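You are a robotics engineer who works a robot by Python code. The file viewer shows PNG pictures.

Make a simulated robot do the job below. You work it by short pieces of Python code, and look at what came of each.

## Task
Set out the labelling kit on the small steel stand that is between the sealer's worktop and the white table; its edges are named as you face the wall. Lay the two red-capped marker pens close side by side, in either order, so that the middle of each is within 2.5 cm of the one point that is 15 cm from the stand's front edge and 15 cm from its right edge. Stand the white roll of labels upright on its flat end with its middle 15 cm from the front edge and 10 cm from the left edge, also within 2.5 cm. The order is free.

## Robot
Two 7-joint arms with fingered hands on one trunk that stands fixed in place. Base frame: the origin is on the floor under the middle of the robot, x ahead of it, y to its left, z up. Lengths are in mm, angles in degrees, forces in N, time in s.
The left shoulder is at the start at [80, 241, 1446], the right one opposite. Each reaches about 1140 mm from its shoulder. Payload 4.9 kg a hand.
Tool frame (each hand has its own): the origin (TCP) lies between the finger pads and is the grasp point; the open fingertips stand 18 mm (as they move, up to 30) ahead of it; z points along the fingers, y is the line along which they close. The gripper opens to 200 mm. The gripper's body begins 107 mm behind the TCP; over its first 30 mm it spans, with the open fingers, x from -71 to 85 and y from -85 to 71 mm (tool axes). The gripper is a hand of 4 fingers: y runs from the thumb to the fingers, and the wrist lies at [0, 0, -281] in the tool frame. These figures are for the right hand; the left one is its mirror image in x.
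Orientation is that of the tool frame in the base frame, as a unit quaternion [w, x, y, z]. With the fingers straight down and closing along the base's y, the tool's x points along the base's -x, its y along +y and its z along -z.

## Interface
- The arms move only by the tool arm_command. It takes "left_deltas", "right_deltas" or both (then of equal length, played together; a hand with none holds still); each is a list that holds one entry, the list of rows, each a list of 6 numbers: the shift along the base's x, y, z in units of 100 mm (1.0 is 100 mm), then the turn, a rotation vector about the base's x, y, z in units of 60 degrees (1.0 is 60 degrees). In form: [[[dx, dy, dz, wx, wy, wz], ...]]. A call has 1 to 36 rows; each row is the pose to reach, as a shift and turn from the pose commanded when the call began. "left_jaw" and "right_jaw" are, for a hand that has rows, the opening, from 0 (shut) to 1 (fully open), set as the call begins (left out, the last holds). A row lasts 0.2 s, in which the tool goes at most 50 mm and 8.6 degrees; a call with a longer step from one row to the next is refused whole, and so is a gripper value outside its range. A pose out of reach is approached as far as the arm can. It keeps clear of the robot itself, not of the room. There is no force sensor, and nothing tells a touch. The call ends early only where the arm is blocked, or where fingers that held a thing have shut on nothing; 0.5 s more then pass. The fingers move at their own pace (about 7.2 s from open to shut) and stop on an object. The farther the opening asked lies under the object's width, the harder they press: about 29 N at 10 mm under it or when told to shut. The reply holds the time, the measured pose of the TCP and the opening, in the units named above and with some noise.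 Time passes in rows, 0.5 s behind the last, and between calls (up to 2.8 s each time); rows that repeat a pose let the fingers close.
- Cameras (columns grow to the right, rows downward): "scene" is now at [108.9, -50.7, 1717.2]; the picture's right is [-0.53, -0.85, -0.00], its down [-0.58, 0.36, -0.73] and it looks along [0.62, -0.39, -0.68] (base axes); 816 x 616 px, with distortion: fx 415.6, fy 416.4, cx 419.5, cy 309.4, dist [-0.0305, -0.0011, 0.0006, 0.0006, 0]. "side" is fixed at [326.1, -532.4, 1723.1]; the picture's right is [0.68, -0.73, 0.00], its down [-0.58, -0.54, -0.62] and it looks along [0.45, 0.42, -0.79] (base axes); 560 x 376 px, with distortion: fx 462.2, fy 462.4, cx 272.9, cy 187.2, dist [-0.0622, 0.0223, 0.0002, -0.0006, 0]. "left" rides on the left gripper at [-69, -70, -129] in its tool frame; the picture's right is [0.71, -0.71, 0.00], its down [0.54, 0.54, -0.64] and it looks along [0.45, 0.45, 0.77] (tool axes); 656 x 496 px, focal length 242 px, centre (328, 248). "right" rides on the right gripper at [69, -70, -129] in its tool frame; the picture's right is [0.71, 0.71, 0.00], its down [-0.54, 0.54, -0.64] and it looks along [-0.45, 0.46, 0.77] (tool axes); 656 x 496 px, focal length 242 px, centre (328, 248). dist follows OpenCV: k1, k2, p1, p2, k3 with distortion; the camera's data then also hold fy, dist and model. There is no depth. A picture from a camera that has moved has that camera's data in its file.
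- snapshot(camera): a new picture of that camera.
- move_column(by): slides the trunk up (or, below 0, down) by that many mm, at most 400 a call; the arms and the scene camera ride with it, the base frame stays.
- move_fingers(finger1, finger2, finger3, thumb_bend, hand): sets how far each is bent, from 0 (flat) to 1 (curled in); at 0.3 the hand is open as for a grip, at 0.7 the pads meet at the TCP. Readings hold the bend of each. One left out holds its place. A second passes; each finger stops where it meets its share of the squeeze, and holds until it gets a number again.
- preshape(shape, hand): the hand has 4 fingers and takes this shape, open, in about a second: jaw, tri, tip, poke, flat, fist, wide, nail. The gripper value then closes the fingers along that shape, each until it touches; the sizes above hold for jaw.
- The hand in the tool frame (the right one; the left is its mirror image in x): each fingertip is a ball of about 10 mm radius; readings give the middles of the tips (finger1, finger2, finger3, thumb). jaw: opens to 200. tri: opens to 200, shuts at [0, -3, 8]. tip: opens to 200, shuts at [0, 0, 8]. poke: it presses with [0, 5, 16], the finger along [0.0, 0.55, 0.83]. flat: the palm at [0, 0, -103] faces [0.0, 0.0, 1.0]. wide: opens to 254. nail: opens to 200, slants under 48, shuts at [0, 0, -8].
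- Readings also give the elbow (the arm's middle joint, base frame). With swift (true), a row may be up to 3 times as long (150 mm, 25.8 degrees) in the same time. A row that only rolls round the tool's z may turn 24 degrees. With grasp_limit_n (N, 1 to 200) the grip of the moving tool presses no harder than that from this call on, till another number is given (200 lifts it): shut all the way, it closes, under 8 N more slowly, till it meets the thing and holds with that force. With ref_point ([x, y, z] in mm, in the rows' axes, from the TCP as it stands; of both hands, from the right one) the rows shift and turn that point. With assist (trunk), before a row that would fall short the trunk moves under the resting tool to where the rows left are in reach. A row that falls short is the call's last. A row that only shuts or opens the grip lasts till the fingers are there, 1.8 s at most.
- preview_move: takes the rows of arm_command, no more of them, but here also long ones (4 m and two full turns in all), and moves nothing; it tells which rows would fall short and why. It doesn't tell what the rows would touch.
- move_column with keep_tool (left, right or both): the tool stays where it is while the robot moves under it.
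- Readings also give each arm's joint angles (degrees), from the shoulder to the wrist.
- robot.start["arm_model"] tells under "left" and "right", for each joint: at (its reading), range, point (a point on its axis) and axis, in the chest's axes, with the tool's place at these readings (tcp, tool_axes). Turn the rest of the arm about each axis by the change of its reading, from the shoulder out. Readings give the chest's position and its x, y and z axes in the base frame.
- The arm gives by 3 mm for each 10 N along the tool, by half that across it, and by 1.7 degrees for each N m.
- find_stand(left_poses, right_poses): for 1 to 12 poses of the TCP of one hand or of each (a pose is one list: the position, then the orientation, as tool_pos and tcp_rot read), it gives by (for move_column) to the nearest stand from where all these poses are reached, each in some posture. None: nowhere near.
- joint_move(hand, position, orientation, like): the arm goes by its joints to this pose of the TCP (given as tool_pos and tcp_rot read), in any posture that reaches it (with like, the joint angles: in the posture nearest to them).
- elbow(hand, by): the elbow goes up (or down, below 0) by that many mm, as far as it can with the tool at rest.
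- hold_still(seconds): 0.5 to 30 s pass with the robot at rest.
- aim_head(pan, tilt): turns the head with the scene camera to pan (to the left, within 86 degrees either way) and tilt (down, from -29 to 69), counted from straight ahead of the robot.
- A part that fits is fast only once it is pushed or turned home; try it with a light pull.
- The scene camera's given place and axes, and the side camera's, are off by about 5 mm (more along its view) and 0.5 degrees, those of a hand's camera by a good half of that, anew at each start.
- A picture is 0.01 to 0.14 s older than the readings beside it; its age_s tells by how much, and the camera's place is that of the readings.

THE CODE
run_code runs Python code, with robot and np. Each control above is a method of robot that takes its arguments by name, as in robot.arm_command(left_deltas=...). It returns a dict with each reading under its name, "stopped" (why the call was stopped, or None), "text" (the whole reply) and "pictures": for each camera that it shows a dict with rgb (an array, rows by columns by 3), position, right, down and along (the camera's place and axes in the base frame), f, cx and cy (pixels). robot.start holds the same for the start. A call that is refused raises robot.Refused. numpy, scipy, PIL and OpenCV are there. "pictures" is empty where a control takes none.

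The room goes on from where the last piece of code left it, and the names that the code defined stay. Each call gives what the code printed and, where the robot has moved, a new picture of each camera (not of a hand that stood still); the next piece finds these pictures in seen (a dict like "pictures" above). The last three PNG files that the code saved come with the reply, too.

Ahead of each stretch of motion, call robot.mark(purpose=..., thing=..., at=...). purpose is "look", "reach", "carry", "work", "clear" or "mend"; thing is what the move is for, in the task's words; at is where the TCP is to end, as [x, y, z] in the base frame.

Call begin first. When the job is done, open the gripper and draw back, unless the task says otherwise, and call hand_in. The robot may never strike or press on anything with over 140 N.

Request:
begin()

```text
The code runs in /workdir/runs/start0.
clock: 0.0
left_tool_pos: [489.7, 84.6, 1161.3]
left_tcp_rot: [-0.001, 0.001, 1.0, 0.001]
left_width: 199.8
left_shape: jaw
left_bend: [0.3, 0.3, 0.3, 0.3]
left_fingertips: [[-110.3, 0.3, 7.8], [0.1, 110.4, 8.0], [110.9, 0.6, 8.3], [0.5, -109.8, 8.7]]
left_joint angles: [100.7, -66.4, -103.3, 131.0, -79.4, -114.9, 43.4]
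left_elbow: [196.6, -158.1, 1276.1]
right_tool_pos: [627.8, -518.9, 1100.0]
right_tcp_rot: [0.0, 0.002, 1.0, 0.0]
right_width: 199.8
right_shape: jaw
right_bend: [0.3, 0.3, 0.3, 0.3]
right_fingertips: [[109.2, 0.2, 7.8], [0.5, 108.8, 7.3], [-108.4, 0.0, 8.3], [0.8, -110.2, 8.3]]
right_joint angles: [70.3, 58.3, -66.7, 101.2, 59.9, -115.5, -72.7]
right_elbow: [247.5, -595.3, 1225.1]
trunk travel left (down, up): [-464.0, 376.0]
chest position: [5.9, -3.9, 1446.7]
chest axes: [[1.0, -0.0002, -0.0035], [0.0002, 1.0, 0.0031], [0.0035, -0.0031, 1.0]]
head pan, tilt: [-31.9, 42.5]
at 0 s; pictures: scene, right, left, side
```

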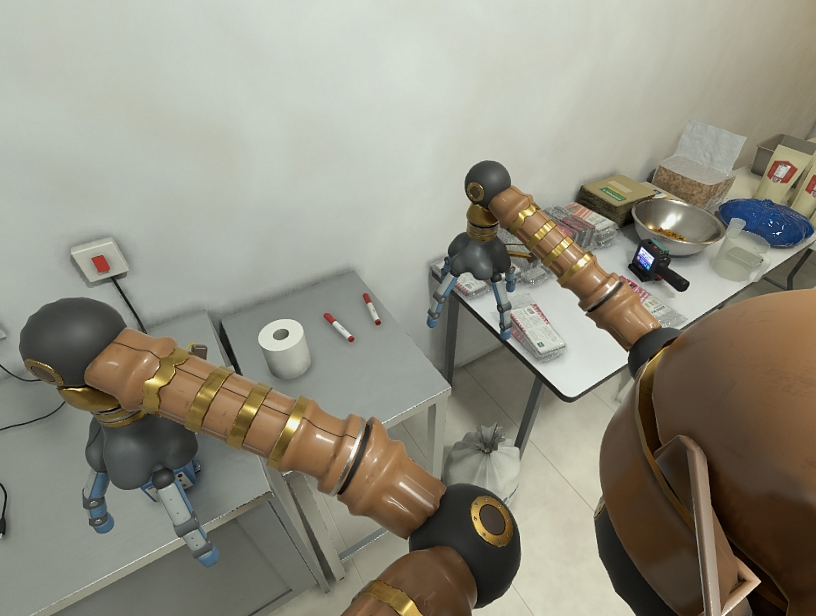

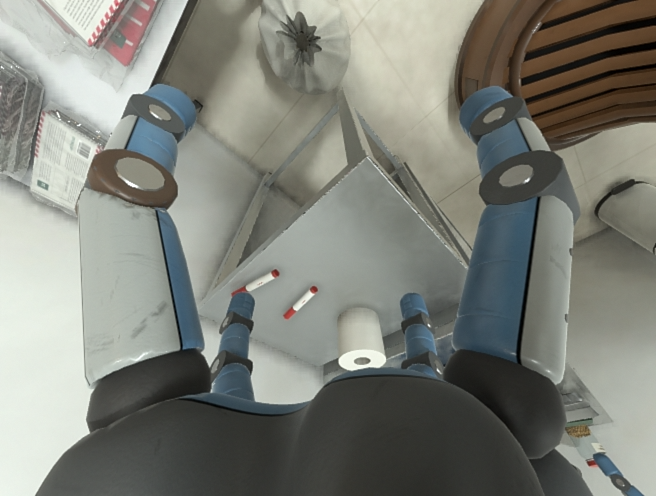

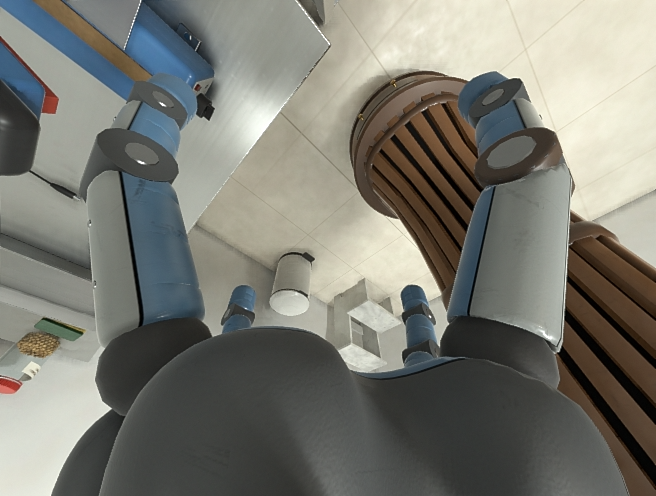

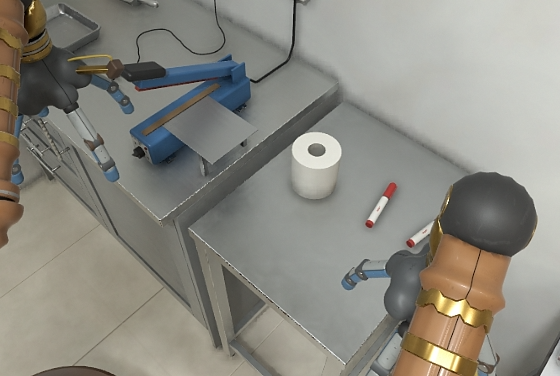

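```python
import cv2, json
from PIL import Image
S=robot.start
print(S.keys())
for k,p in S['pictures'].items():
    print(k,{a:(b if a!='rgb' else b.shape) for a,b in p.items()})
print(S['arm_model'])
def crop(p,box,s,name):
    im=Image.fromarray(p['rgb'].astype(np.uint8)).crop(box)
    im=im.resize((im.width*s,im.height*s),Image.BICUBIC); im.save(name)
P0=S['pictures']
crop(P0['scene'],(200,250,470,500),4,'a.png')
crop(P0['side'],(170,80,470,376),4,'b.png')
crop(P0['right'],(180,130,490,390),4,'c.png')
```

```text
dict_keys(['stopped', 'text', 'clock', 'left_tool_pos', 'left_tcp_rot', 'left_width', 'left_shape', 'left_bend', 'left_fingertips', 'left_joint angles', 'left_elbow', 'right_tool_pos', 'right_tcp_rot', 'right_width', 'right_shape', 'right_bend', 'right_fingertips', 'right_joint angles', 'right_elbow', 'trunk travel left (down, up)', 'chest position', 'chest axes', 'head pan, tilt', 'pictures', 'arm_model'])
scene {'position': array([ 108.9,  -50.7, 1717.2]), 'right': array([-5.281e-01, -8.492e-01, -8.000e-04]), 'down': array([-0.5764,  0.3592, -0.734 ]), 'along': array([ 0.6236, -0.3872, -0.6792]), 'f': 415.6, 'cx': 419.5, 'cy': 309.4, 'fy': 416.4, 'dist': array([-0.0305, -0.0011,  0.0006,  0.0006,  0.    ]), 'model': 'radial', 'age_s': 0.021, 'rgb': (616, 816, 3)}
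right {'position': array([ 556.3, -591.5, 1229.1]), 'right': array([-7.052e-01,  7.090e-01, -2.000e-04]), 'down': array([0.5434, 0.5406, 0.6422]), 'along': array([ 0.4553,  0.4528, -0.7665]), 'f': 241.5, 'cx': 328.0, 'cy': 248.0, 'age_s': 0.038, 'rgb': (496, 656, 3)}
left {'position': array([ 561.1,   15.4, 1289.8]), 'right': array([-7.073e-01, -7.069e-01, -7.000e-04]), 'down': array([-0.5413,  0.541 ,  0.6437]), 'along': array([-0.4546,  0.4556, -0.7653]), 'f': 241.5, 'cx': 328.0, 'cy': 248.0, 'age_s': 0.024, 'rgb': (496, 656, 3)}
side {'position': array([ 326.1, -532.4, 1723.1]), 'right': array([ 0.6802, -0.7331,  0.    ]), 'down': array([-0.5776, -0.5359, -0.6158]), 'along': array([ 0.4514,  0.4188, -0.7879]), 'f': 462.2, 'cx': 272.9, 'cy': 187.2, 'fy': 462.4, 'dist': array([-0.0622,  0.0223,  0.0002, -0.0006,  0.    ]), 'model': 'radial', 'age_s': 0.025, 'rgb': (376, 560, 3)}
{'left': {'at': [100.71, -66.44, -103.26, 131.04, -79.44, -114.9, 43.38], 'range': [[-107.0, 107.0], [-66.0, 124.0], [-147.0, 147.0], [2.0, 147.0], [-164.0, 164.0], [-115.0, 115.0], [-172.0, 172.0]], 'point': [[74.6, 245.8, 110.0], [75.0, 245.5, -0.4], [98.0, 124.5, -53.5], [192.0, -154.0, -168.8], [305.9, -92.4, -119.7], [480.1, 93.2, -1.5], [480.5, 92.9, -71.5]], 'axis': [[-0.0035, 0.0031, 1.0], [0.9826, 0.1858, 0.0028], [-0.1717, 0.9019, 0.3964], [-0.1561, -0.4222, 0.893], [-0.6209, -0.6612, -0.4211], [0.7266, -0.687, 0.0075], [-0.0056, 0.005, 1.0]], 'slides': [False, False, False, False, False, False, False], 'tcp': [481.7, 91.8, -282.2], 'tool_axes': [[-1.0, 0.0003, -0.0056], [0.0003, 1.0, -0.005], [0.0056, -0.005, -1.0]]}, 'right': {'at': [70.25, 58.3, -66.68, 101.22, 59.88, -115.53, -72.74], 'range': [[-107.0, 107.0], [-66.0, 124.0], [-147.0, 147.0], [2.0, 147.0], [-164.0, 164.0], [-115.0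, 115.0], [-172.0, 172.0]], 'point': [[74.6, -236.0, 111.5], [75.0, -236.4, 1.2], [113.8, -344.0, -68.9], [243.0, -590.5, -218.2], [375.8, -586.5, -179.2], [617.0, -510.9, -57.2], [617.4, -511.3, -127.2]], 'axis': [[0.0035, -0.0031, -1.0], [-0.9412, -0.3379, -0.0022], [0.2893, -0.8025, -0.5219], [-0.2123, -0.5854, 0.7825], [0.8593, 0.2695, 0.4347], [0.296, -0.9552, 0.0071], [0.0062, -0.0055, -1.0]], 'slides': [False, False, False, False, False, False, False], 'tcp': [618.7, -512.4, -337.9], 'tool_axes': [[-1.0, 0.0007, -0.0062], [0.0008, 1.0, -0.0055], [0.0062, -0.0055, -1.0]]}}
at 0 s; pictures: a.png, b.png, c.png
```

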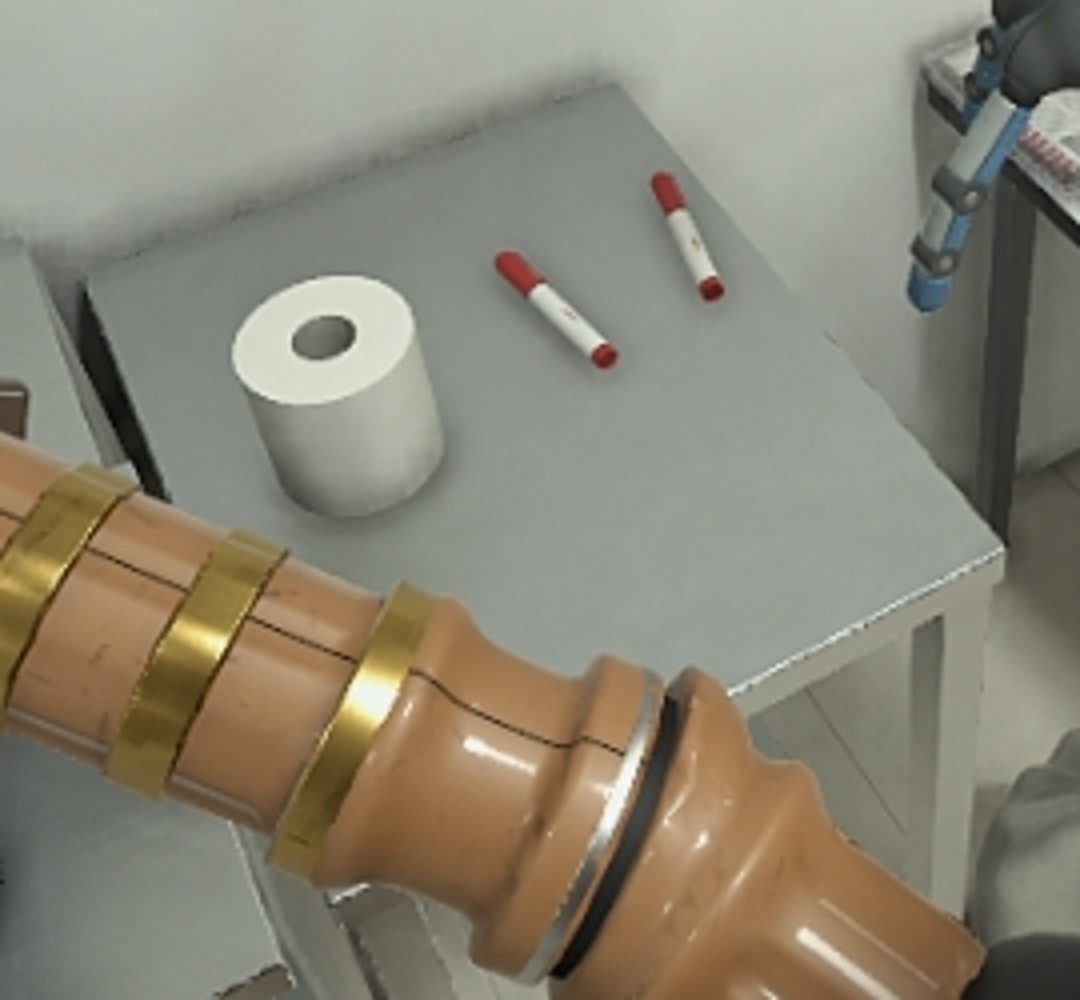

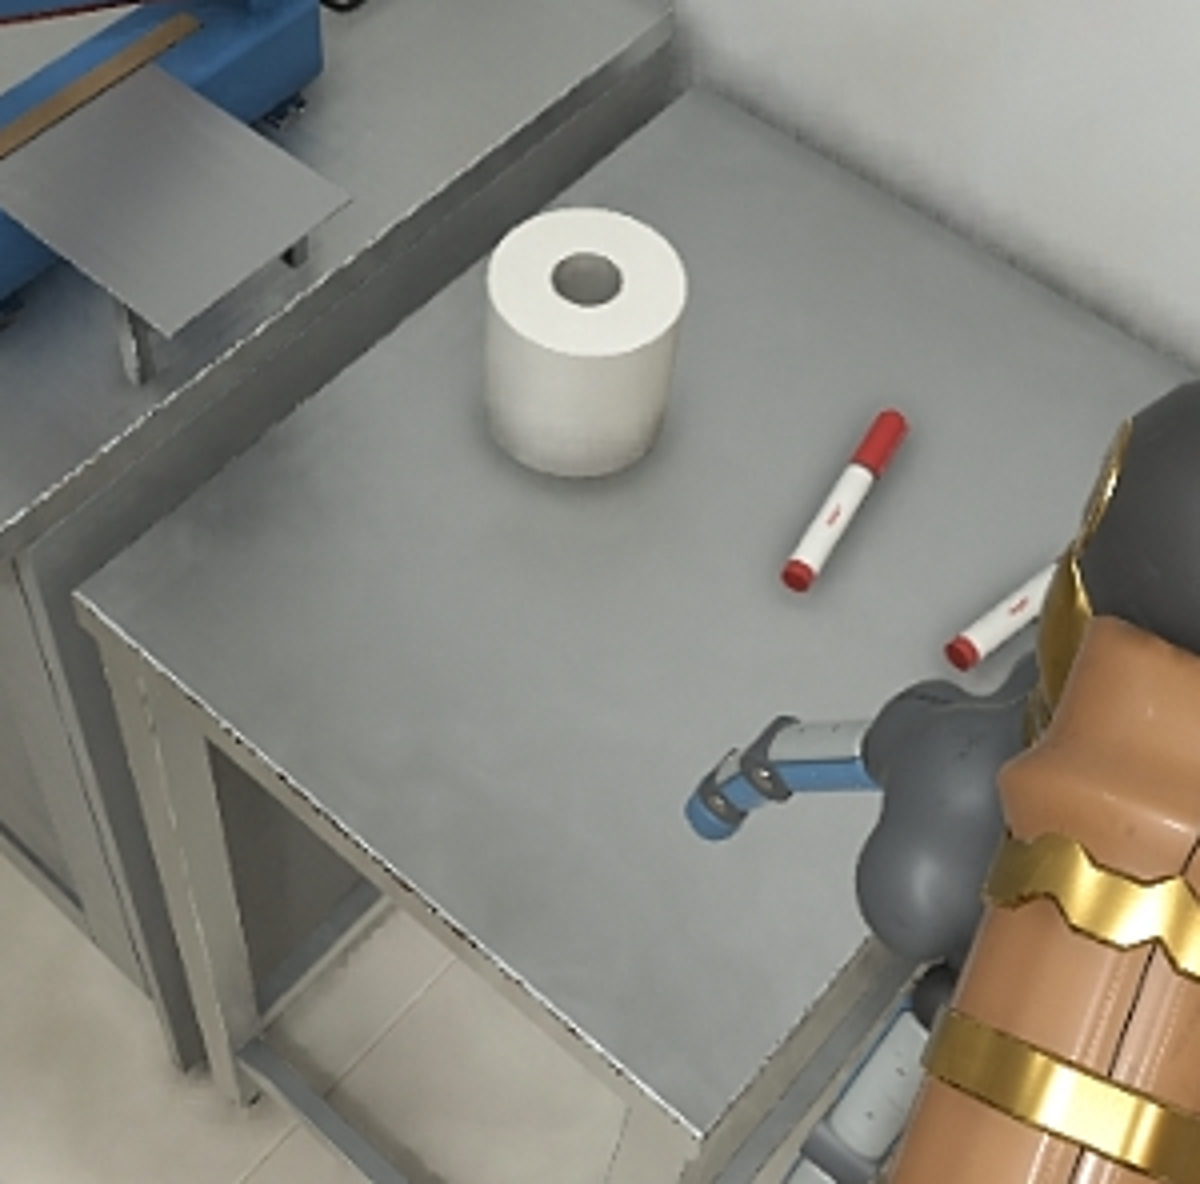

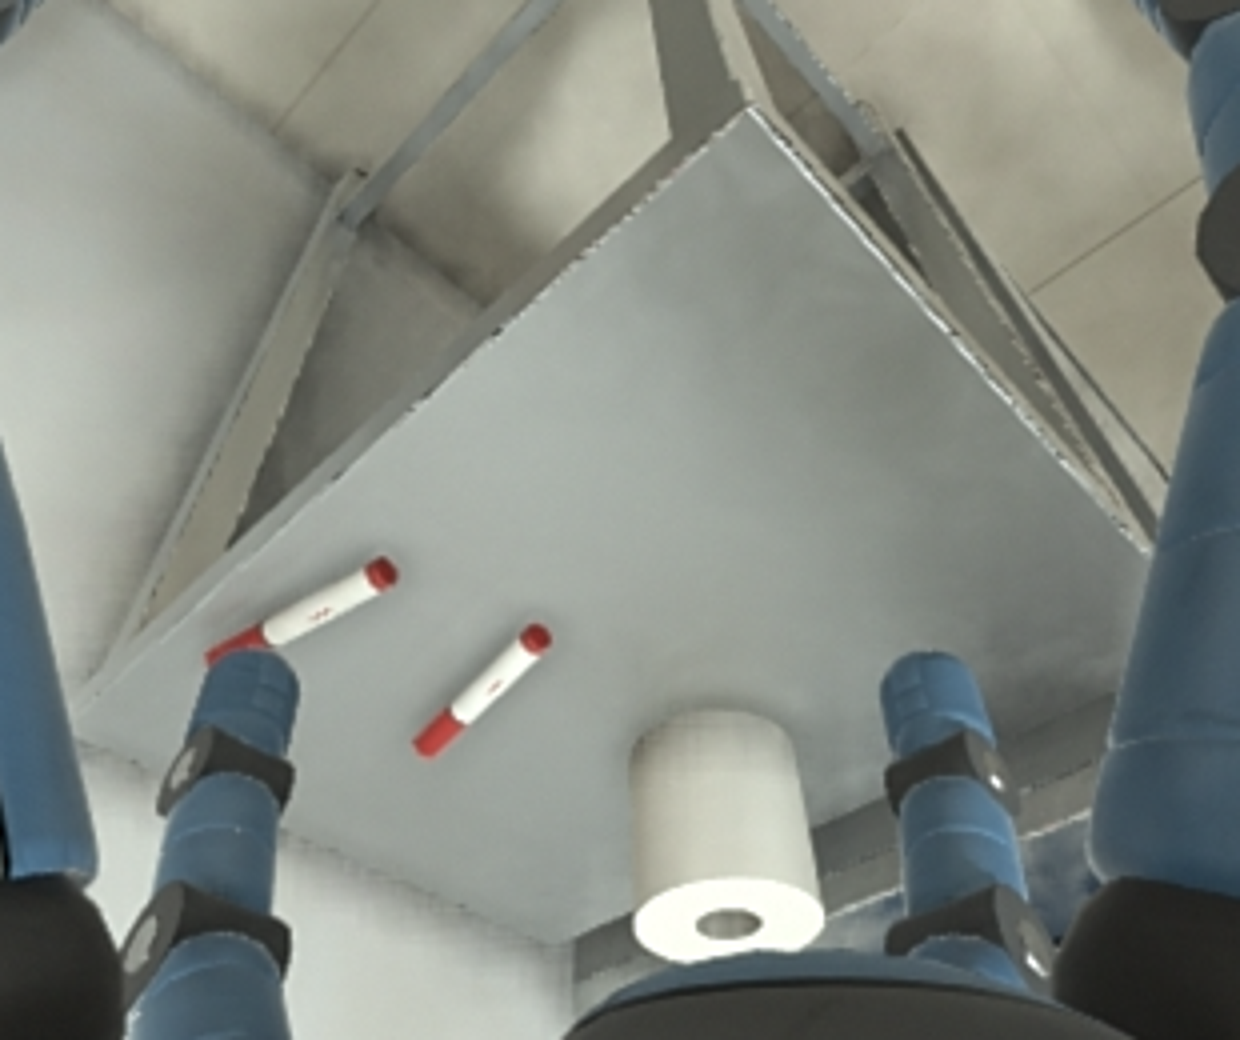

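```python
def ray(p,uv):
    K=np.array([[p['f'],0,p['cx']],[0,p.get('fy',p['f']),p['cy']],[0,0,1.]])
    d=np.array(p.get('dist',np.zeros(5)),float)
    x,y=cv2.undistortPoints(np.array([[uv]],float),K,d)[0,0]
    v=x*np.array(p['right'])+y*np.array(p['down'])+np.array(p['along'])
    return np.array(p['position'],float),v/np.linalg.norm(v)
def proj(p,X):
    X=np.atleast_2d(X)-np.array(p['position'])
    c=X@np.array([p['right'],p['down'],p['along']]).T
    K=np.array([[p['f'],0,p['cx']],[0,p.get('fy',p['f']),p['cy']],[0,0,1.]])
    d=np.array(p.get('dist',np.zeros(5)),float)
    return cv2.projectPoints(c.astype(float),np.zeros(3),np.zeros(3),K,d)[0][:,0]
def tri(rs):
    A=np.zeros((3,3));b=np.zeros(3)
    for o,v in rs:
        M=np.eye(3)-np.outer(v,v);A+=M;b+=M@o
    X=np.linalg.solve(A,b)
    return X,[round(float(np.linalg.norm(np.cross(X-o,v))),1) for o,v in rs]
def onz(p,uv,z):
    o,v=ray(p,uv);return o+v*(z-o[2])/v[2]
off={'scene':(200,250),'side':(170,80),'right':(180,130)}
def U(c,uv): return (off[c][0]+uv[0]/4-.5,off[c][1]+uv[1]/4-.5)
obs={'FR':{'scene':(1003,547),'side':(703,1137),'right':(751,108)},
'FL':{'side':(75,595),'scene':(329,900)},
'BL':{'scene':(85,275),'side':(695,88),'right':(556,943)},
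'BR':{'scene':(617,82),'right':(68,725)},
'rolltop':{'scene':(324,338),'side':(587,279),'right':(729,923)},
'p1butt':{'scene':(604,355),'side':(797,576),'right':(536,638)},
'p1cap':{'scene':(505,260),'side':(895,417),'right':(423,749)},
'p1mid':{'scene':(536,289),'side':(864,471),'right':(461,716)},
'p2butt':{'scene':(712,289),'side':(961,654),'right':(382,573)},
'p2cap':{'scene':(661,179),'right':(210,661)},
'p2mid':{'scene':(676,212),'right':(267,635)},
}
np.set_printoptions(precision=1,suppress=True)
for k,o in obs.items():
    print(k,*tri([ray(P0[c],U(c,uv)) for c,uv in o.items()]))
```

```text
FR [ 608.8 -454.5  859.6] [2.9, 3.0, 4.8]
FL [607.9 -15.8 863.5] [1.2, 1.2]
BL [1185.7  -10.8  849.9] [4.0, 5.1, 4.2]
BR [1193.2 -458.5  844.5] [4.3, 4.3]
rolltop [ 904.2 -132.1  965.3] [3.1, 4.2, 3.4]
p1butt [ 889.4 -306.7  863.1] [4.2, 4.6, 4.7]
p1cap [1020.8 -284.7  863.1] [2.9, 5.7, 3.9]
p1mid [ 974.8 -292.2  865. ] [3.7, 3.7, 3.7]
p2butt [ 909.  -402.4  862.6] [3.8, 4.8, 4.6]
p2cap [1049.5 -430.6  855.2] [2.2, 2.2]
p2mid [1001.8 -420.8  859.3] [3.5, 3.5]
at 0 s; pictures: none, as the robot has not moved
```

```python
from scipy.spatial.transform import Rotation as Rot
R0=np.array([[-1,0,0],[0,1,0],[0,0,-1.]])
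def ori(yaw,tilt,roll=0):
    return (Rot.from_euler('z',yaw,degrees=True)*Rot.from_euler('y',-tilt,degrees=True)).as_matrix()@R0@Rot.from_euler('z',roll,degrees=True).as_matrix()
def quat(R):
    q=Rot.from_matrix(R).as_quat();return [float(q[3]),float(q[0]),float(q[1]),float(q[2])]
def q2R(q): return Rot.from_quat([q[1],q[2],q[3],q[0]]).as_matrix()
for nm,p,yaw in [('p1',[955,-295,875],9),('p2',[978,-416,875],-11),('p2n',[960,-412,875],-11),('roll',[904,-132,925],0)]:
    for t in (0,5,10,15,25):
        r=robot.find_stand(right_poses=[p+quat(ori(yaw,t))])
        print(nm,t,r['text'].replace('\n',' | ')[:200])
crop(P0['left'],(100,0,400,260),4,'a.png')
crop(P0['side'],(0,20,280,280),4,'b.png')
crop(P0['scene'],(400,150,700,430),4,'c.png')
```

```text
p1 0 by: None
p1 5 by: None
p1 10 by: None
p1 15 by: -200.0
p1 25 by: -300.0
p2 0 by: None
p2 5 by: None
p2 10 by: None
p2 15 by: None
p2 25 by: -300.0
p2n 0 by: None
p2n 5 by: None
p2n 10 by: None
p2n 15 by: None
p2n 25 by: -300.0
roll 0 by: None
roll 5 by: -200.0
roll 10 by: -200.0
roll 15 by: -200.0
roll 25 by: -200.0
at 0 s; pictures: scene, side, a.png, b.png, c.png
```

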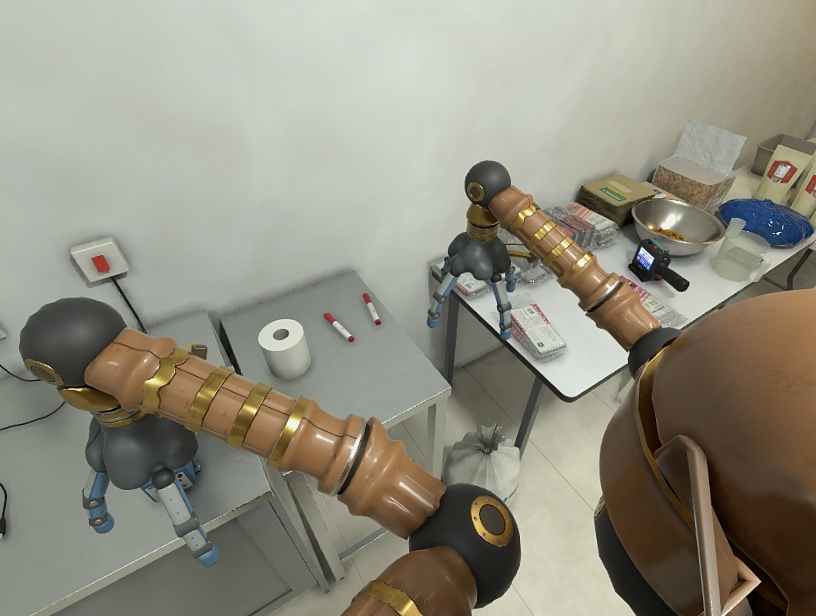

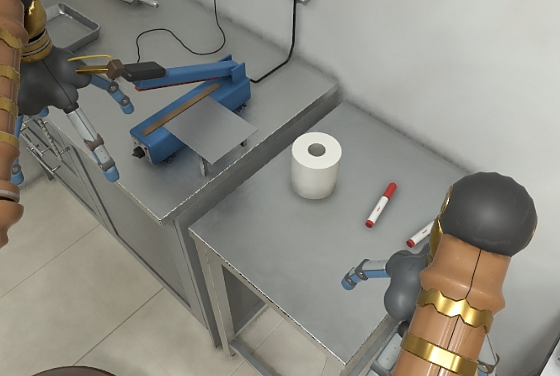

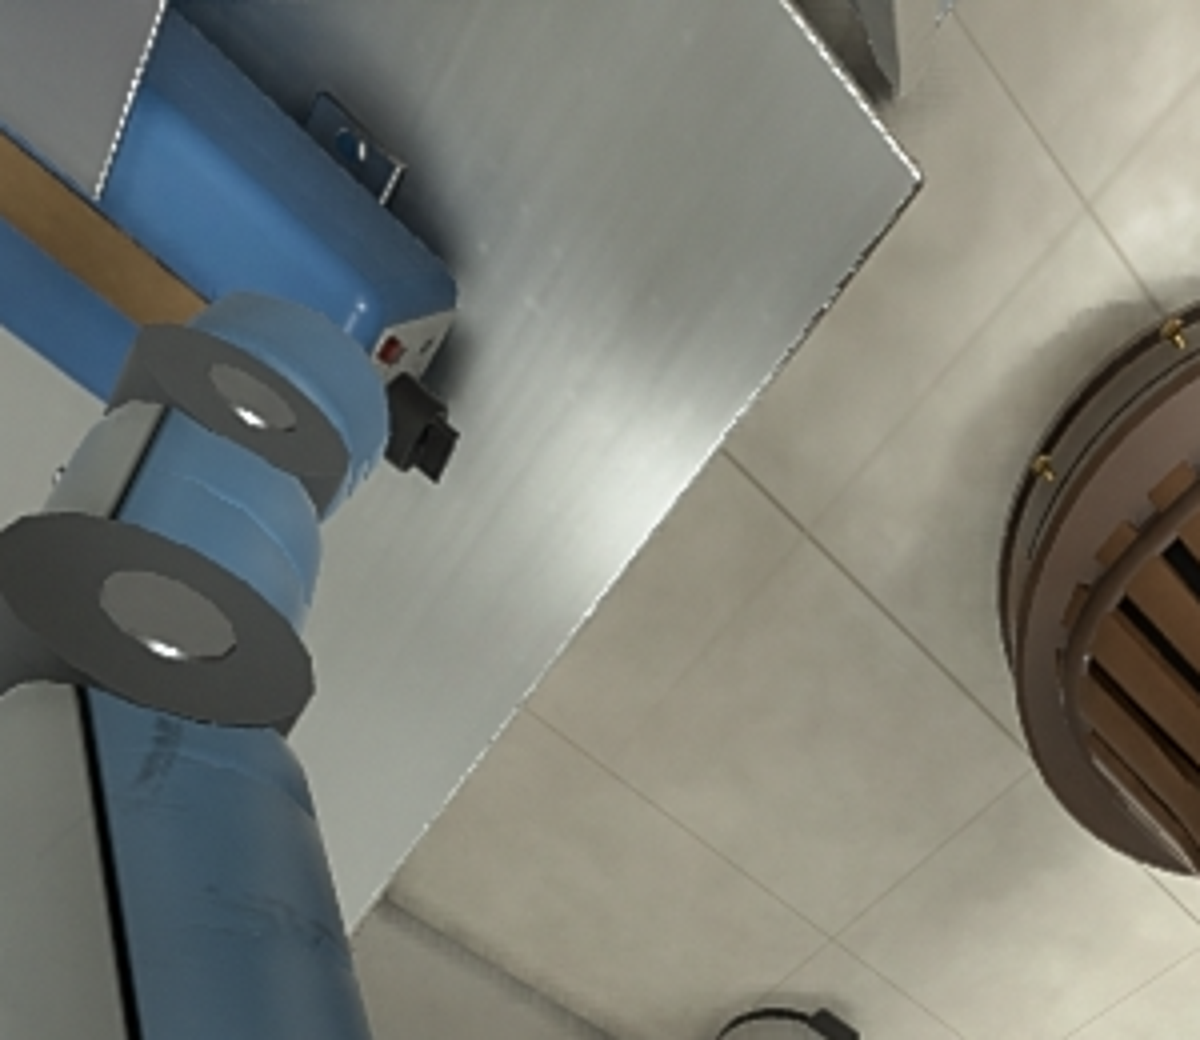

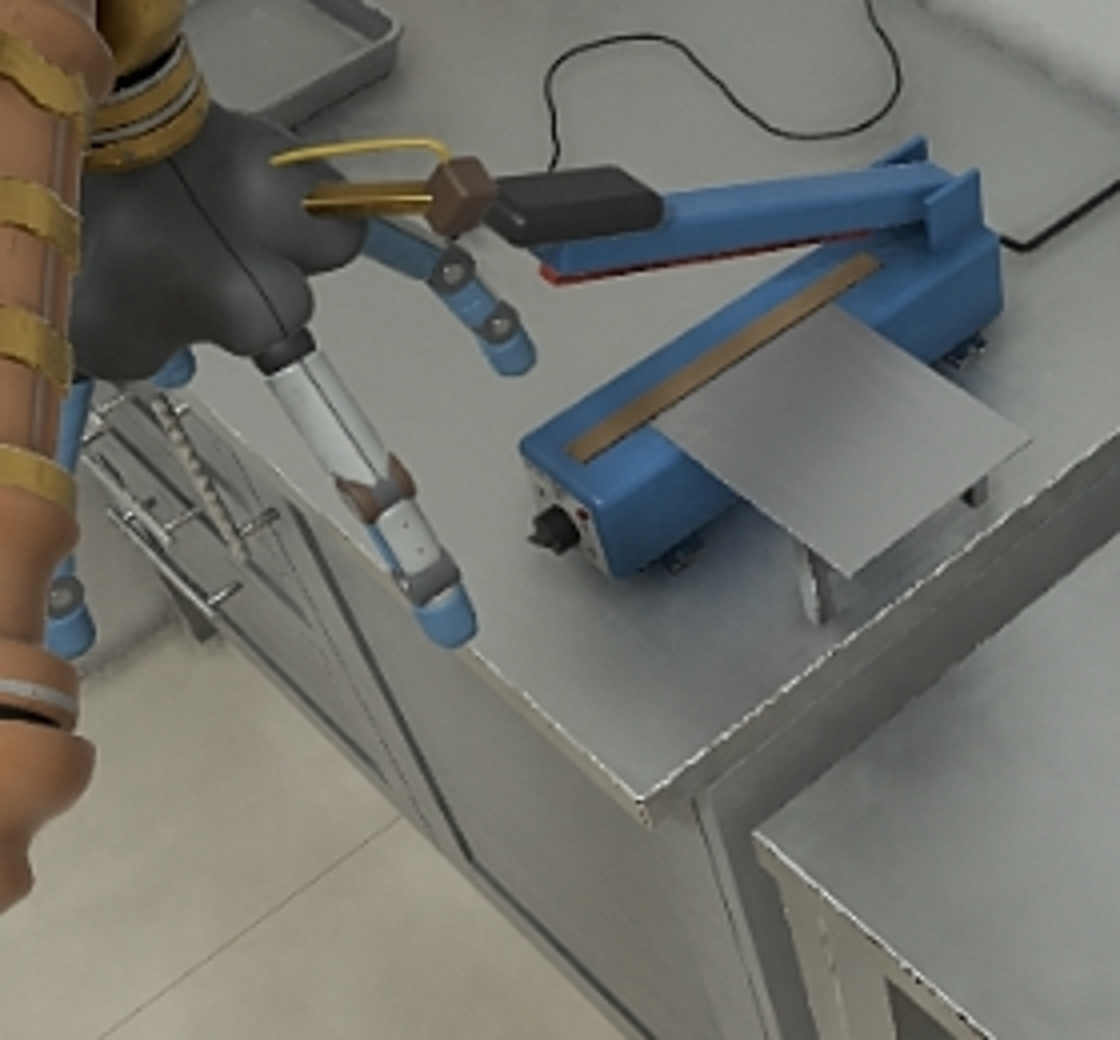

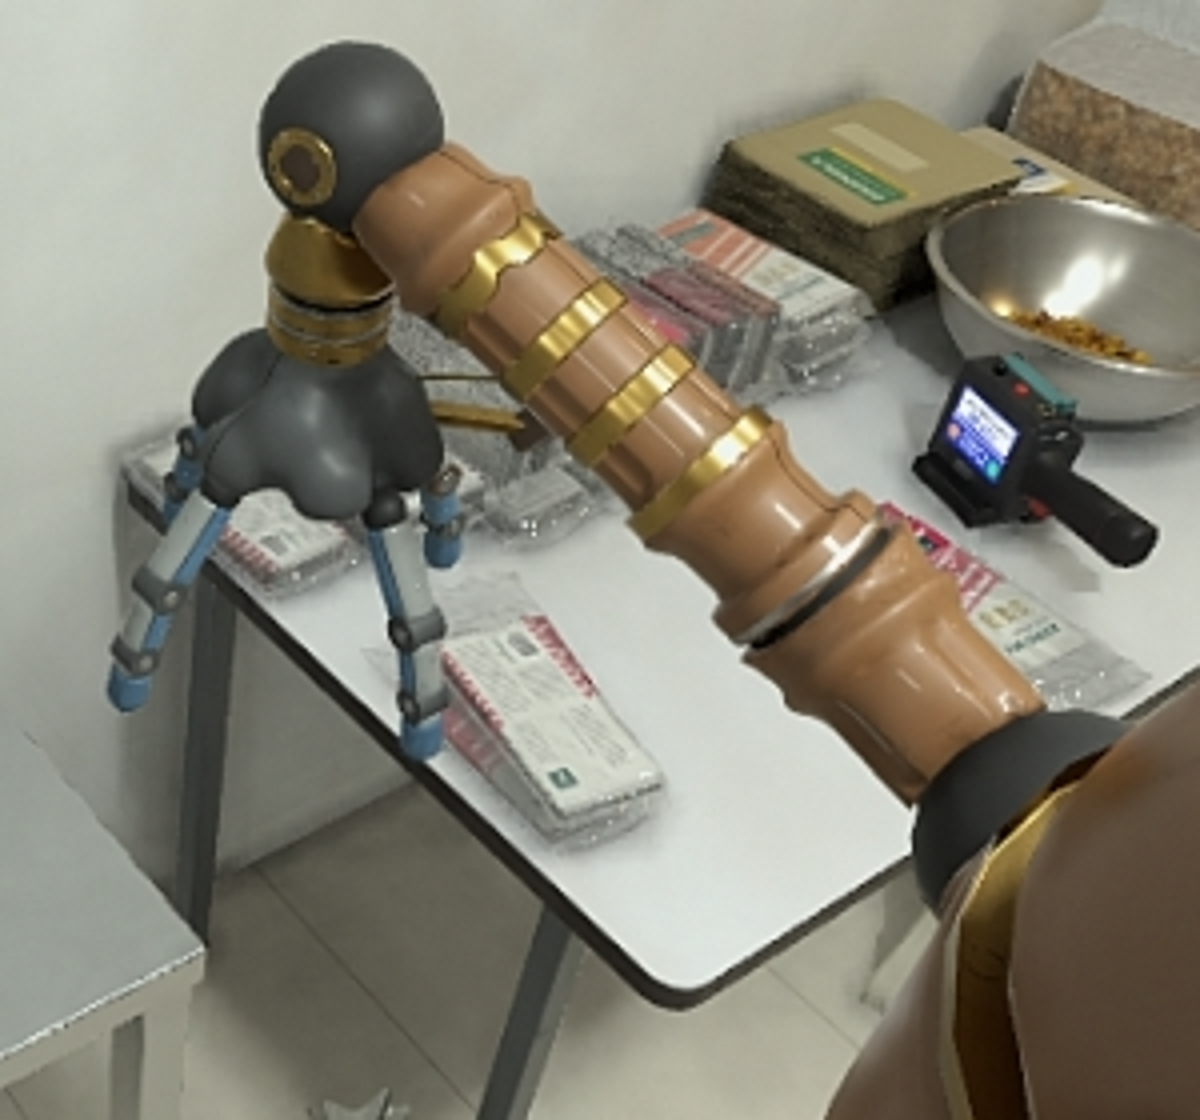

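```python
def row(p0,Ra,p,R):
    return list((np.array(p,float)-p0)/100)+list(Rot.from_matrix(R@Ra.T).as_rotvec(degrees=True)/60)
p0=np.array(S['right_tool_pos']);Ra=q2R(S['right_tcp_rot'])
for x in (860,880,890,900,910,920,940,1000):
    r=robot.preview_move(right_deltas=[[row(p0,Ra,[x,-400,1165],R0)]])
    print(x,round(np.hypot(x-81,160)),r['text'])
for t in (16,18,20,22):
    print(t,robot.find_stand(right_poses=[[978,-416,875]+quat(ori(-11,t))])['text'])
print('worktop corner',tri([ray(P0['left'],(100+920/4-.5,180/4-.5)),ray(P0['side'],(643/4-.5,20+800/4-.5)),ray(P0['scene'],(270.5,489))]))
print('sealer knob',tri([ray(P0['left'],(100+440/4-.5,452/4-.5)),ray(P0['side'],(543/4-.5,20+540/4-.5))]))
```

```text
860 795 every row is in reach
right fingertips at the last pose, as now bent (base frame): [[748.0, -400.0, 1159.0], [857.0, -290.0, 1159.0], [966.0, -399.0, 1159.0], [858.0, -509.0, 1159.0]]
880 815 every row is in reach
right fingertips at the last pose, as now bent (base frame): [[768.0, -400.0, 1159.0], [877.0, -290.0, 1159.0], [986.0, -399.0, 1159.0], [878.0, -509.0, 1159.0]]
890 825 every row is in reach
right fingertips at the last pose, as now bent (base frame): [[778.0, -400.0, 1159.0], [887.0, -290.0, 1159.0], [996.0, -399.0, 1159.0], [888.0, -509.0, 1159.0]]
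900 834 every row is in reach
right fingertips at the last pose, as now bent (base frame): [[788.0, -400.0, 1159.0], [897.0, -290.0, 1159.0], [1006.0, -399.0, 1159.0], [898.0, -509.0, 1159.0]]
910 844 every row is in reach
right fingertips at the last pose, as now bent (base frame): [[798.0, -400.0, 1159.0], [907.0, -290.0, 1159.0], [1016.0, -399.0, 1159.0], [908.0, -509.0, 1159.0]]
920 854 every row is in reach
right fingertips at the last pose, as now bent (base frame): [[808.0, -400.0, 1159.0], [917.0, -290.0, 1159.0], [1026.0, -399.0, 1159.0], [918.0, -509.0, 1159.0]]
940 874 right hand would fall short: row 1 (row 1: the arm is stretched; short by 9.0 mm and 0.0 degrees; no clear posture reaches the last pose from here; it does with the tool turned by [0.0, -15.0, 0.0] degrees about the base axes; with assist the robot looks for a place from which the rows are in reach)
right fingertips at the last pose, as now bent (base frame): [[828.0, -400.0, 1159.0], [937.0, -290.0, 1159.0], [1046.0, -399.0, 1159.0], [938.0, -509.0, 1159.0]]
1000 933 right hand would fall short: row 1 (row 1: the arm is stretched; short by 76.0 mm and 0.0 degrees; no clear posture reaches the last pose from here; it does with the tool turned by [0.0, -30.0, 0.0] degrees about the base axes; with assist the robot looks for a place from which the rows are in reach)
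right fingertips at the last pose, as now bent (base frame): [[888.0, -400.0, 1159.0], [997.0, -290.0, 1159.0], [1106.0, -399.0, 1159.0], [998.0, -509.0, 1159.0]]
16 by: None
18 by: None
20 by: -300.0
22 by: -300.0
worktop corner (array([561.8,  12.3, 915.9]), [2.3, 1.8, 1.4])
sealer knob (array([619.7, 159.6, 962.7]), [1.8, 1.8])
at 0 s; pictures: scene, side
```

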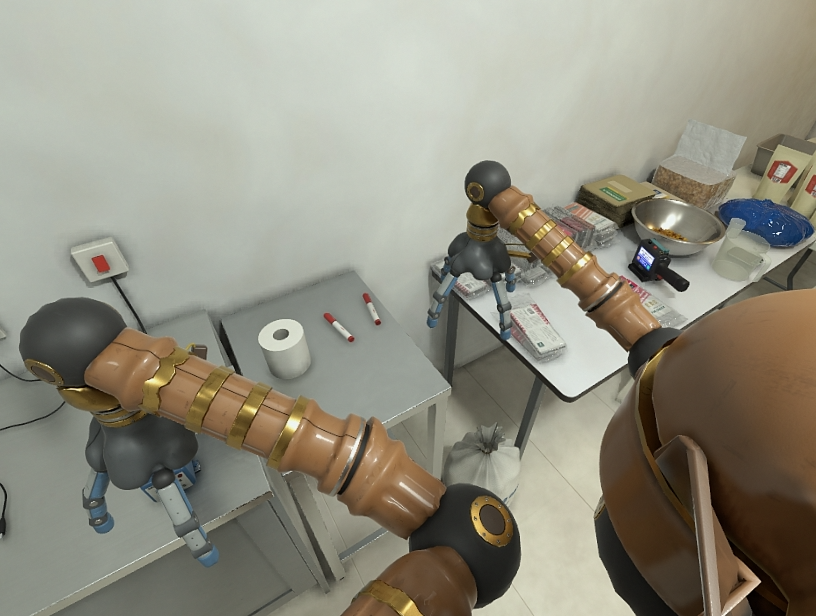

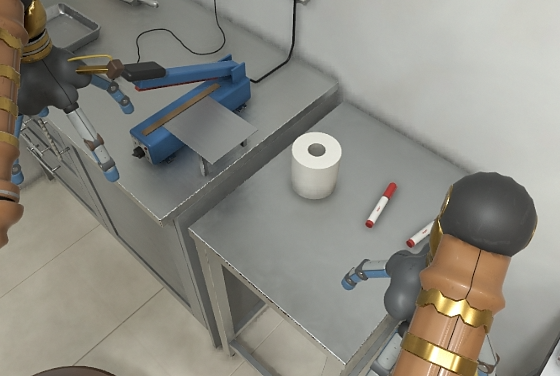

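```python
for c,pts in {'scene':[(233,352),(415,325)],'side':[(487,278),(688,285)],'right':[(634,921),(825,917)]}.items():
    a,b=[onz(P0[c],U(c,q),965) for q in pts];print(c,np.linalg.norm(a-b),(a+b)/2)
from scipy.spatial.transform import Slerp
from scipy.interpolate import PchipInterpolator
cmd={'right':[np.array(S['right_tool_pos']),q2R(S['right_tcp_rot'])],'left':[np.array(S['left_tool_pos']),q2R(S['left_tcp_rot'])]}
def ease(n):
    t=np.arange(1,n+1)/n;return .5-.5*np.cos(np.pi*t)
def path(hand,way,v=40,w=6.5,n=None,smooth=25):
    """way: list of (pos,R); a rounded polyline, eased"""
    P=[cmd[hand][0]]+[np.array(a,float) for a,_ in way];Rs=Rot.from_matrix([cmd[hand][1]]+[b for _,b in way])
    seg=[max(np.linalg.norm(P[i+1]-P[i])/v,np.degrees((Rs[i+1]*Rs[i].inv()).magnitude())/w,1e-3) for i in range(len(way))]
    s=np.r_[0,np.cumsum(seg)];P=np.array(P)
    if n is None:n=max(2,int(np.ceil(s[-1]*np.pi/2)))
    u=ease(n)*s[-1];sl=Slerp(s,Rs);out=[]
    for x in u:
        h=min(smooth/v,x,s[-1]-x);xs=np.linspace(x-h,x+h,11)
        out.append((np.array([np.interp(xs,s,P[:,k]).mean() for k in range(3)]),sl(min(x,s[-1])).as_matrix()))
    return out
def rows(hand,poses): return [[[float(a) for a in row(*cmd[hand],p,R)] for p,R in poses]]
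log=[]
def show(r):
    print('stopped:',r['stopped'])
    for k in ['clock','right_tool_pos','right_tcp_rot','right_width','right_bend','right_fingertips','right_joint angles','right_elbow','left_tool_pos','left_elbow','chest position']: print(k,r.get(k))
def go(right=None,left=None,**kw):
    a={}
    if right:a['right_deltas']=rows('right',right)
    if left:a['left_deltas']=rows('left',left)
    r=robot.arm_command(**a,**kw)
    if right:cmd['right']=list(right[-1])
    if left:cmd['left']=list(left[-1])
    log.append(r);show(r);return r
n=16
sh=np.array([80,241,0.]);LP=[]
for e in ease(n):
    Rz=Rot.from_euler('z',62*e,degrees=True).as_matrix()
    LP.append((sh+Rz@(cmd['left'][0]-sh),Rz@cmd['left'][1]))
RP=path('right',[([868,-182,1060],R0)],n=n)
print(LP[-1][0],max(np.linalg.norm(LP[i+1][0]-LP[i][0]) for i in range(n-1)))
print(robot.preview_move(left_deltas=rows('left',LP),right_deltas=rows('right',RP))['text'])
```

```text
scene 112.05634280690718 [ 906.8 -135.   965. ]
side 111.773897658592 [ 903.4 -128.7  965. ]
right 110.60136408624537 [ 896.8 -142.   965. ]
[ 410.4  529.3 1161.3] 46.267900126388945
left hand would fall short: row 4, 5, 6, 7, 8, 9, 10, 11, 12, 13, 14, 15, 16 (row 4: joint 1, 2, 6 at its end (1 is at the shoulder); short by 22.0 mm and 3.0 degrees; another posture of the arm reaches the last pose; with assist the robot looks for a place from which the rows are in reach)
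left fingertips at the last pose, as now bent (base frame): [[461.0, 628.0, 1154.0], [312.0, 582.0, 1154.0], [358.0, 433.0, 1154.0], [506.0, 479.0, 1154.0]]
right fingertips at the last pose, as now bent (base frame): [[756.0, -182.0, 1054.0], [865.0, -72.0, 1054.0], [974.0, -181.0, 1054.0], [866.0, -291.0, 1054.0]]
at 0 s; pictures: scene, side
```

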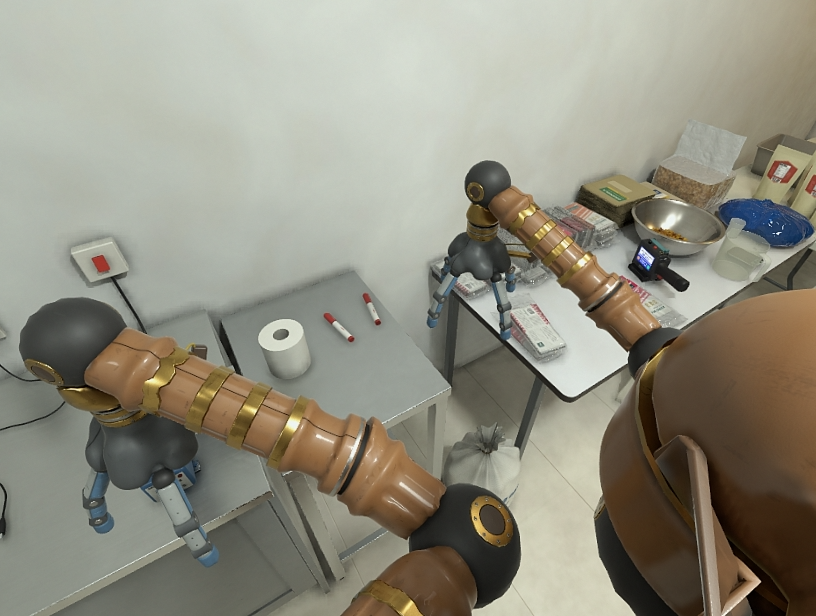

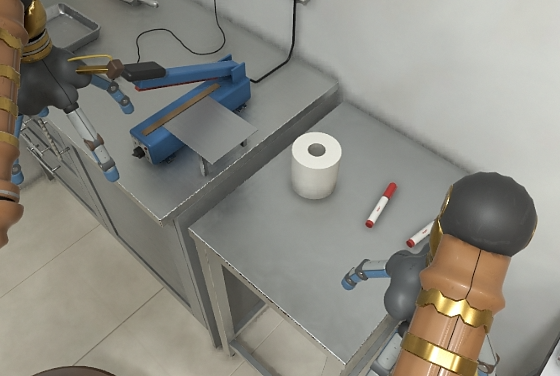

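```python
pl,Rl=cmd['left'];wr=pl-281*Rl[:,2]
for d in ([-90,0,0],[-90,40,0],[-90,60,-20]):
    print(d,robot.preview_move(left_deltas=rows('left',path('left',[(pl+d,Rl)],n=8)))['text'])
for dirn,t in (((-.65,.76),30),((-.7,.7),28)):
    ax=np.cross([0,0,-1],[*dirn,0]);Rt=Rot.from_rotvec(ax/np.linalg.norm(ax)*t,degrees=True).as_matrix()@Rl
    print(dirn,t,wr+281*Rt[:,2],robot.preview_move(left_deltas=rows('left',path('left',[(wr+281*Rt[:,2],Rt)],n=8)))['text'])
```

```text
[-90, 0, 0] every row is in reach
left fingertips at the last pose, as now bent (base frame): [[509.0, 86.0, 1154.0], [399.0, 196.0, 1154.0], [289.0, 86.0, 1154.0], [399.0, -24.0, 1154.0]]
[-90, 40, 0] every row is in reach
left fingertips at the last pose, as now bent (base frame): [[509.0, 126.0, 1154.0], [399.0, 236.0, 1154.0], [289.0, 126.0, 1154.0], [399.0, 16.0, 1154.0]]
[-90, 60, -20] every row is in reach
left fingertips at the last pose, as now bent (base frame): [[509.0, 146.0, 1134.0], [399.0, 256.0, 1134.0], [289.0, 146.0, 1134.0], [399.0, 36.0, 1134.0]]
(-0.65, 0.76) 30 [ 398.4  191.3 1199.3] every row is in reach
left fingertips at the last pose, as now bent (base frame): [[498.0, 203.0, 1157.0], [402.0, 297.0, 1235.0], [291.0, 188.0, 1229.0], [387.0, 94.0, 1151.0]]
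(-0.7, 0.7) 28 [ 396.5  177.8 1194.6] every row is in reach
left fingertips at the last pose, as now bent (base frame): [[496.0, 188.0, 1151.0], [399.0, 285.0, 1224.0], [289.0, 175.0, 1225.0], [386.0, 78.0, 1151.0]]
at 0 s; pictures: scene, side
```

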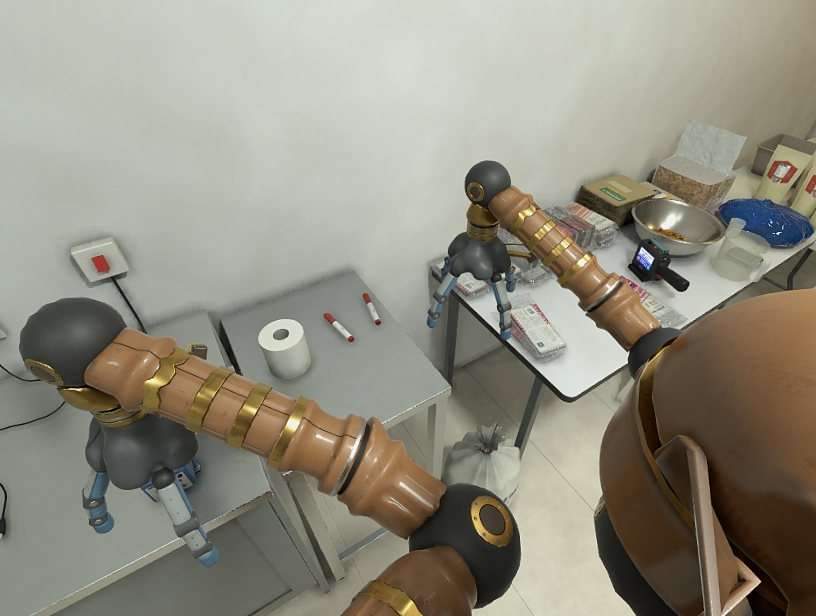

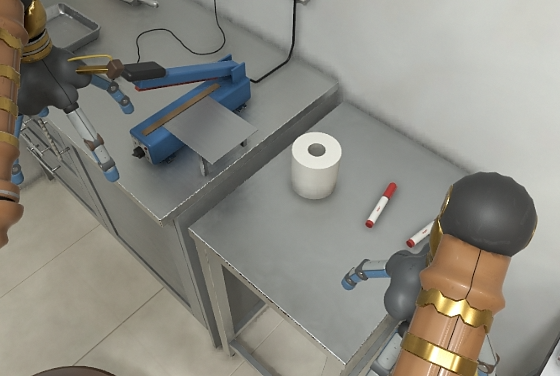

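```python
robot.mark(purpose='reach',thing='white roll of labels',at=[903,-134,925])
n=15
r=go(right=path('right',[([868,-182,1060],R0)],n=n),left=path('left',[(pl+[-90,40,0],Rl)],n=n),right_jaw=0.82)
P1=r['pictures'];print(P1.keys())
```

```text
stopped: None
clock 4.1
right_tool_pos [865.7, -183.1, 1061.1]
right_tcp_rot [-0.001, 0.002, 1.0, 0.001]
right_width 159.5
right_bend [0.37, 0.37, 0.37, 0.39]
right_fingertips [[91.3, -0.1, 8.8], [-0.2, 90.7, 9.0], [-91.2, -0.1, 9.5], [0.0, -91.0, 7.7]]
right_joint angles [23.4, 74.9, -77.0, 59.2, 70.3, -92.9, -56.4]
right_elbow [492.6, -375.1, 1338.7]
left_tool_pos [398.7, 124.7, 1161.9]
left_elbow [154.0, -163.4, 1269.1]
chest position [5.9, -2.4, 1445.5]
dict_keys([])
at 4 s; pictures: scene, right, left, side
```

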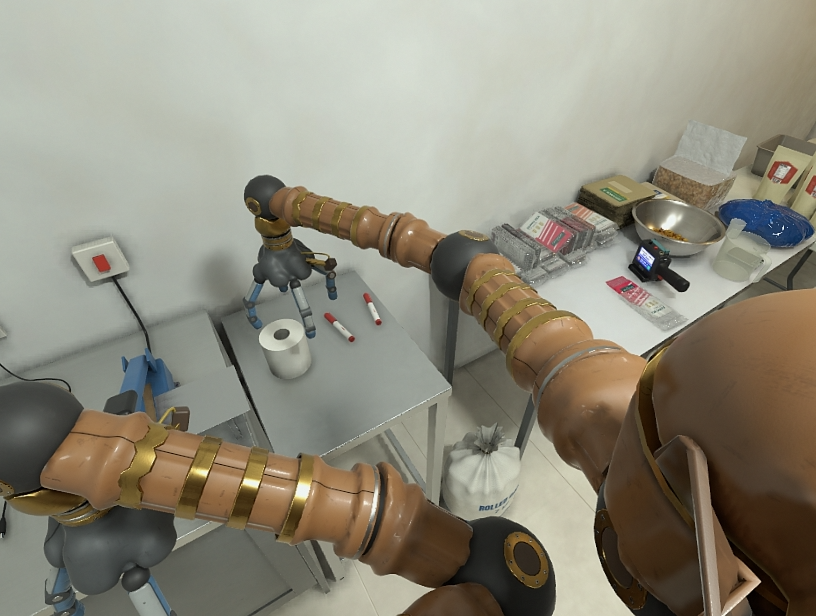

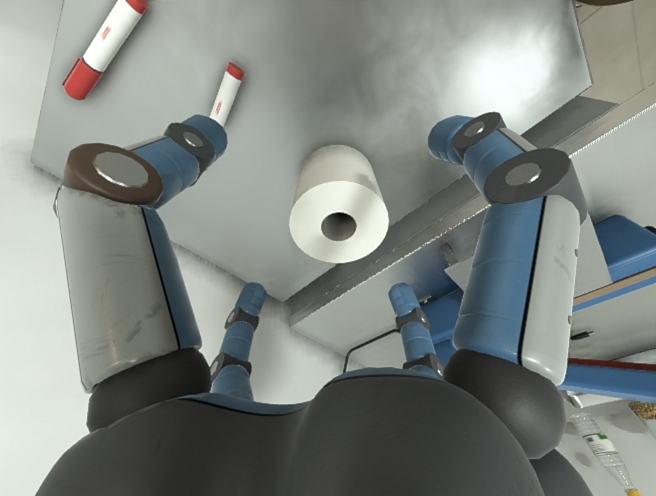

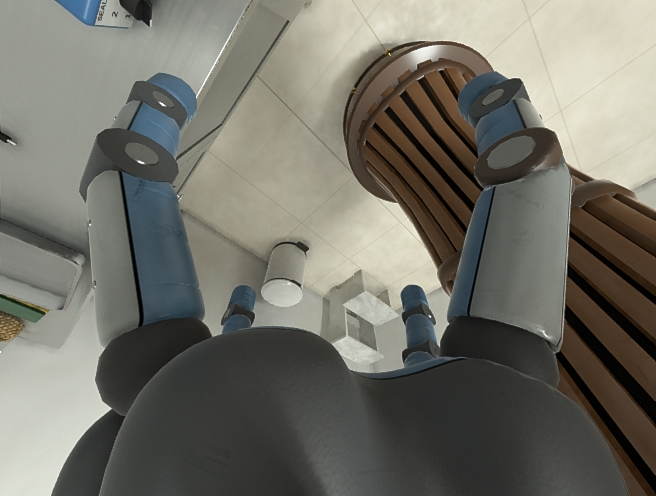

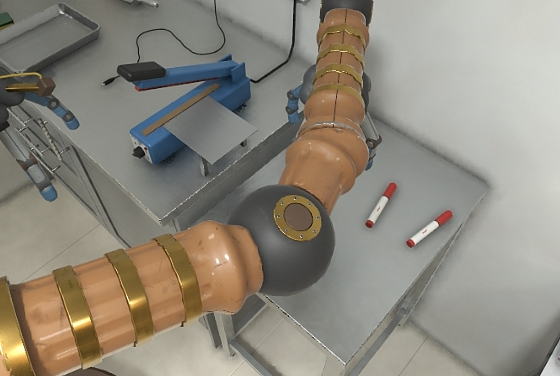

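```python
P1=dict(seen);r1=log[-1]
for uv in [(55,172),(25,135),(60,158),(40,120)]:
    o,v=ray(P0['side'],uv);print('handle',o+v*(540-o[0])/v[0])
crop(P1['scene'],(200,240,470,490),4,'a.png')
crop(P1['side'],(340,150,500,270),7,'b.png')
crop(P1['right'],(0,0,656,340),2,'c.png')
```

```text
handle [540.  619.9 598.9]
handle [540.  749.  678.9]
handle [540.  460.2 788.3]
handle [540.  457.  933.1]
at 4 s; pictures: a.png, b.png, c.png
```

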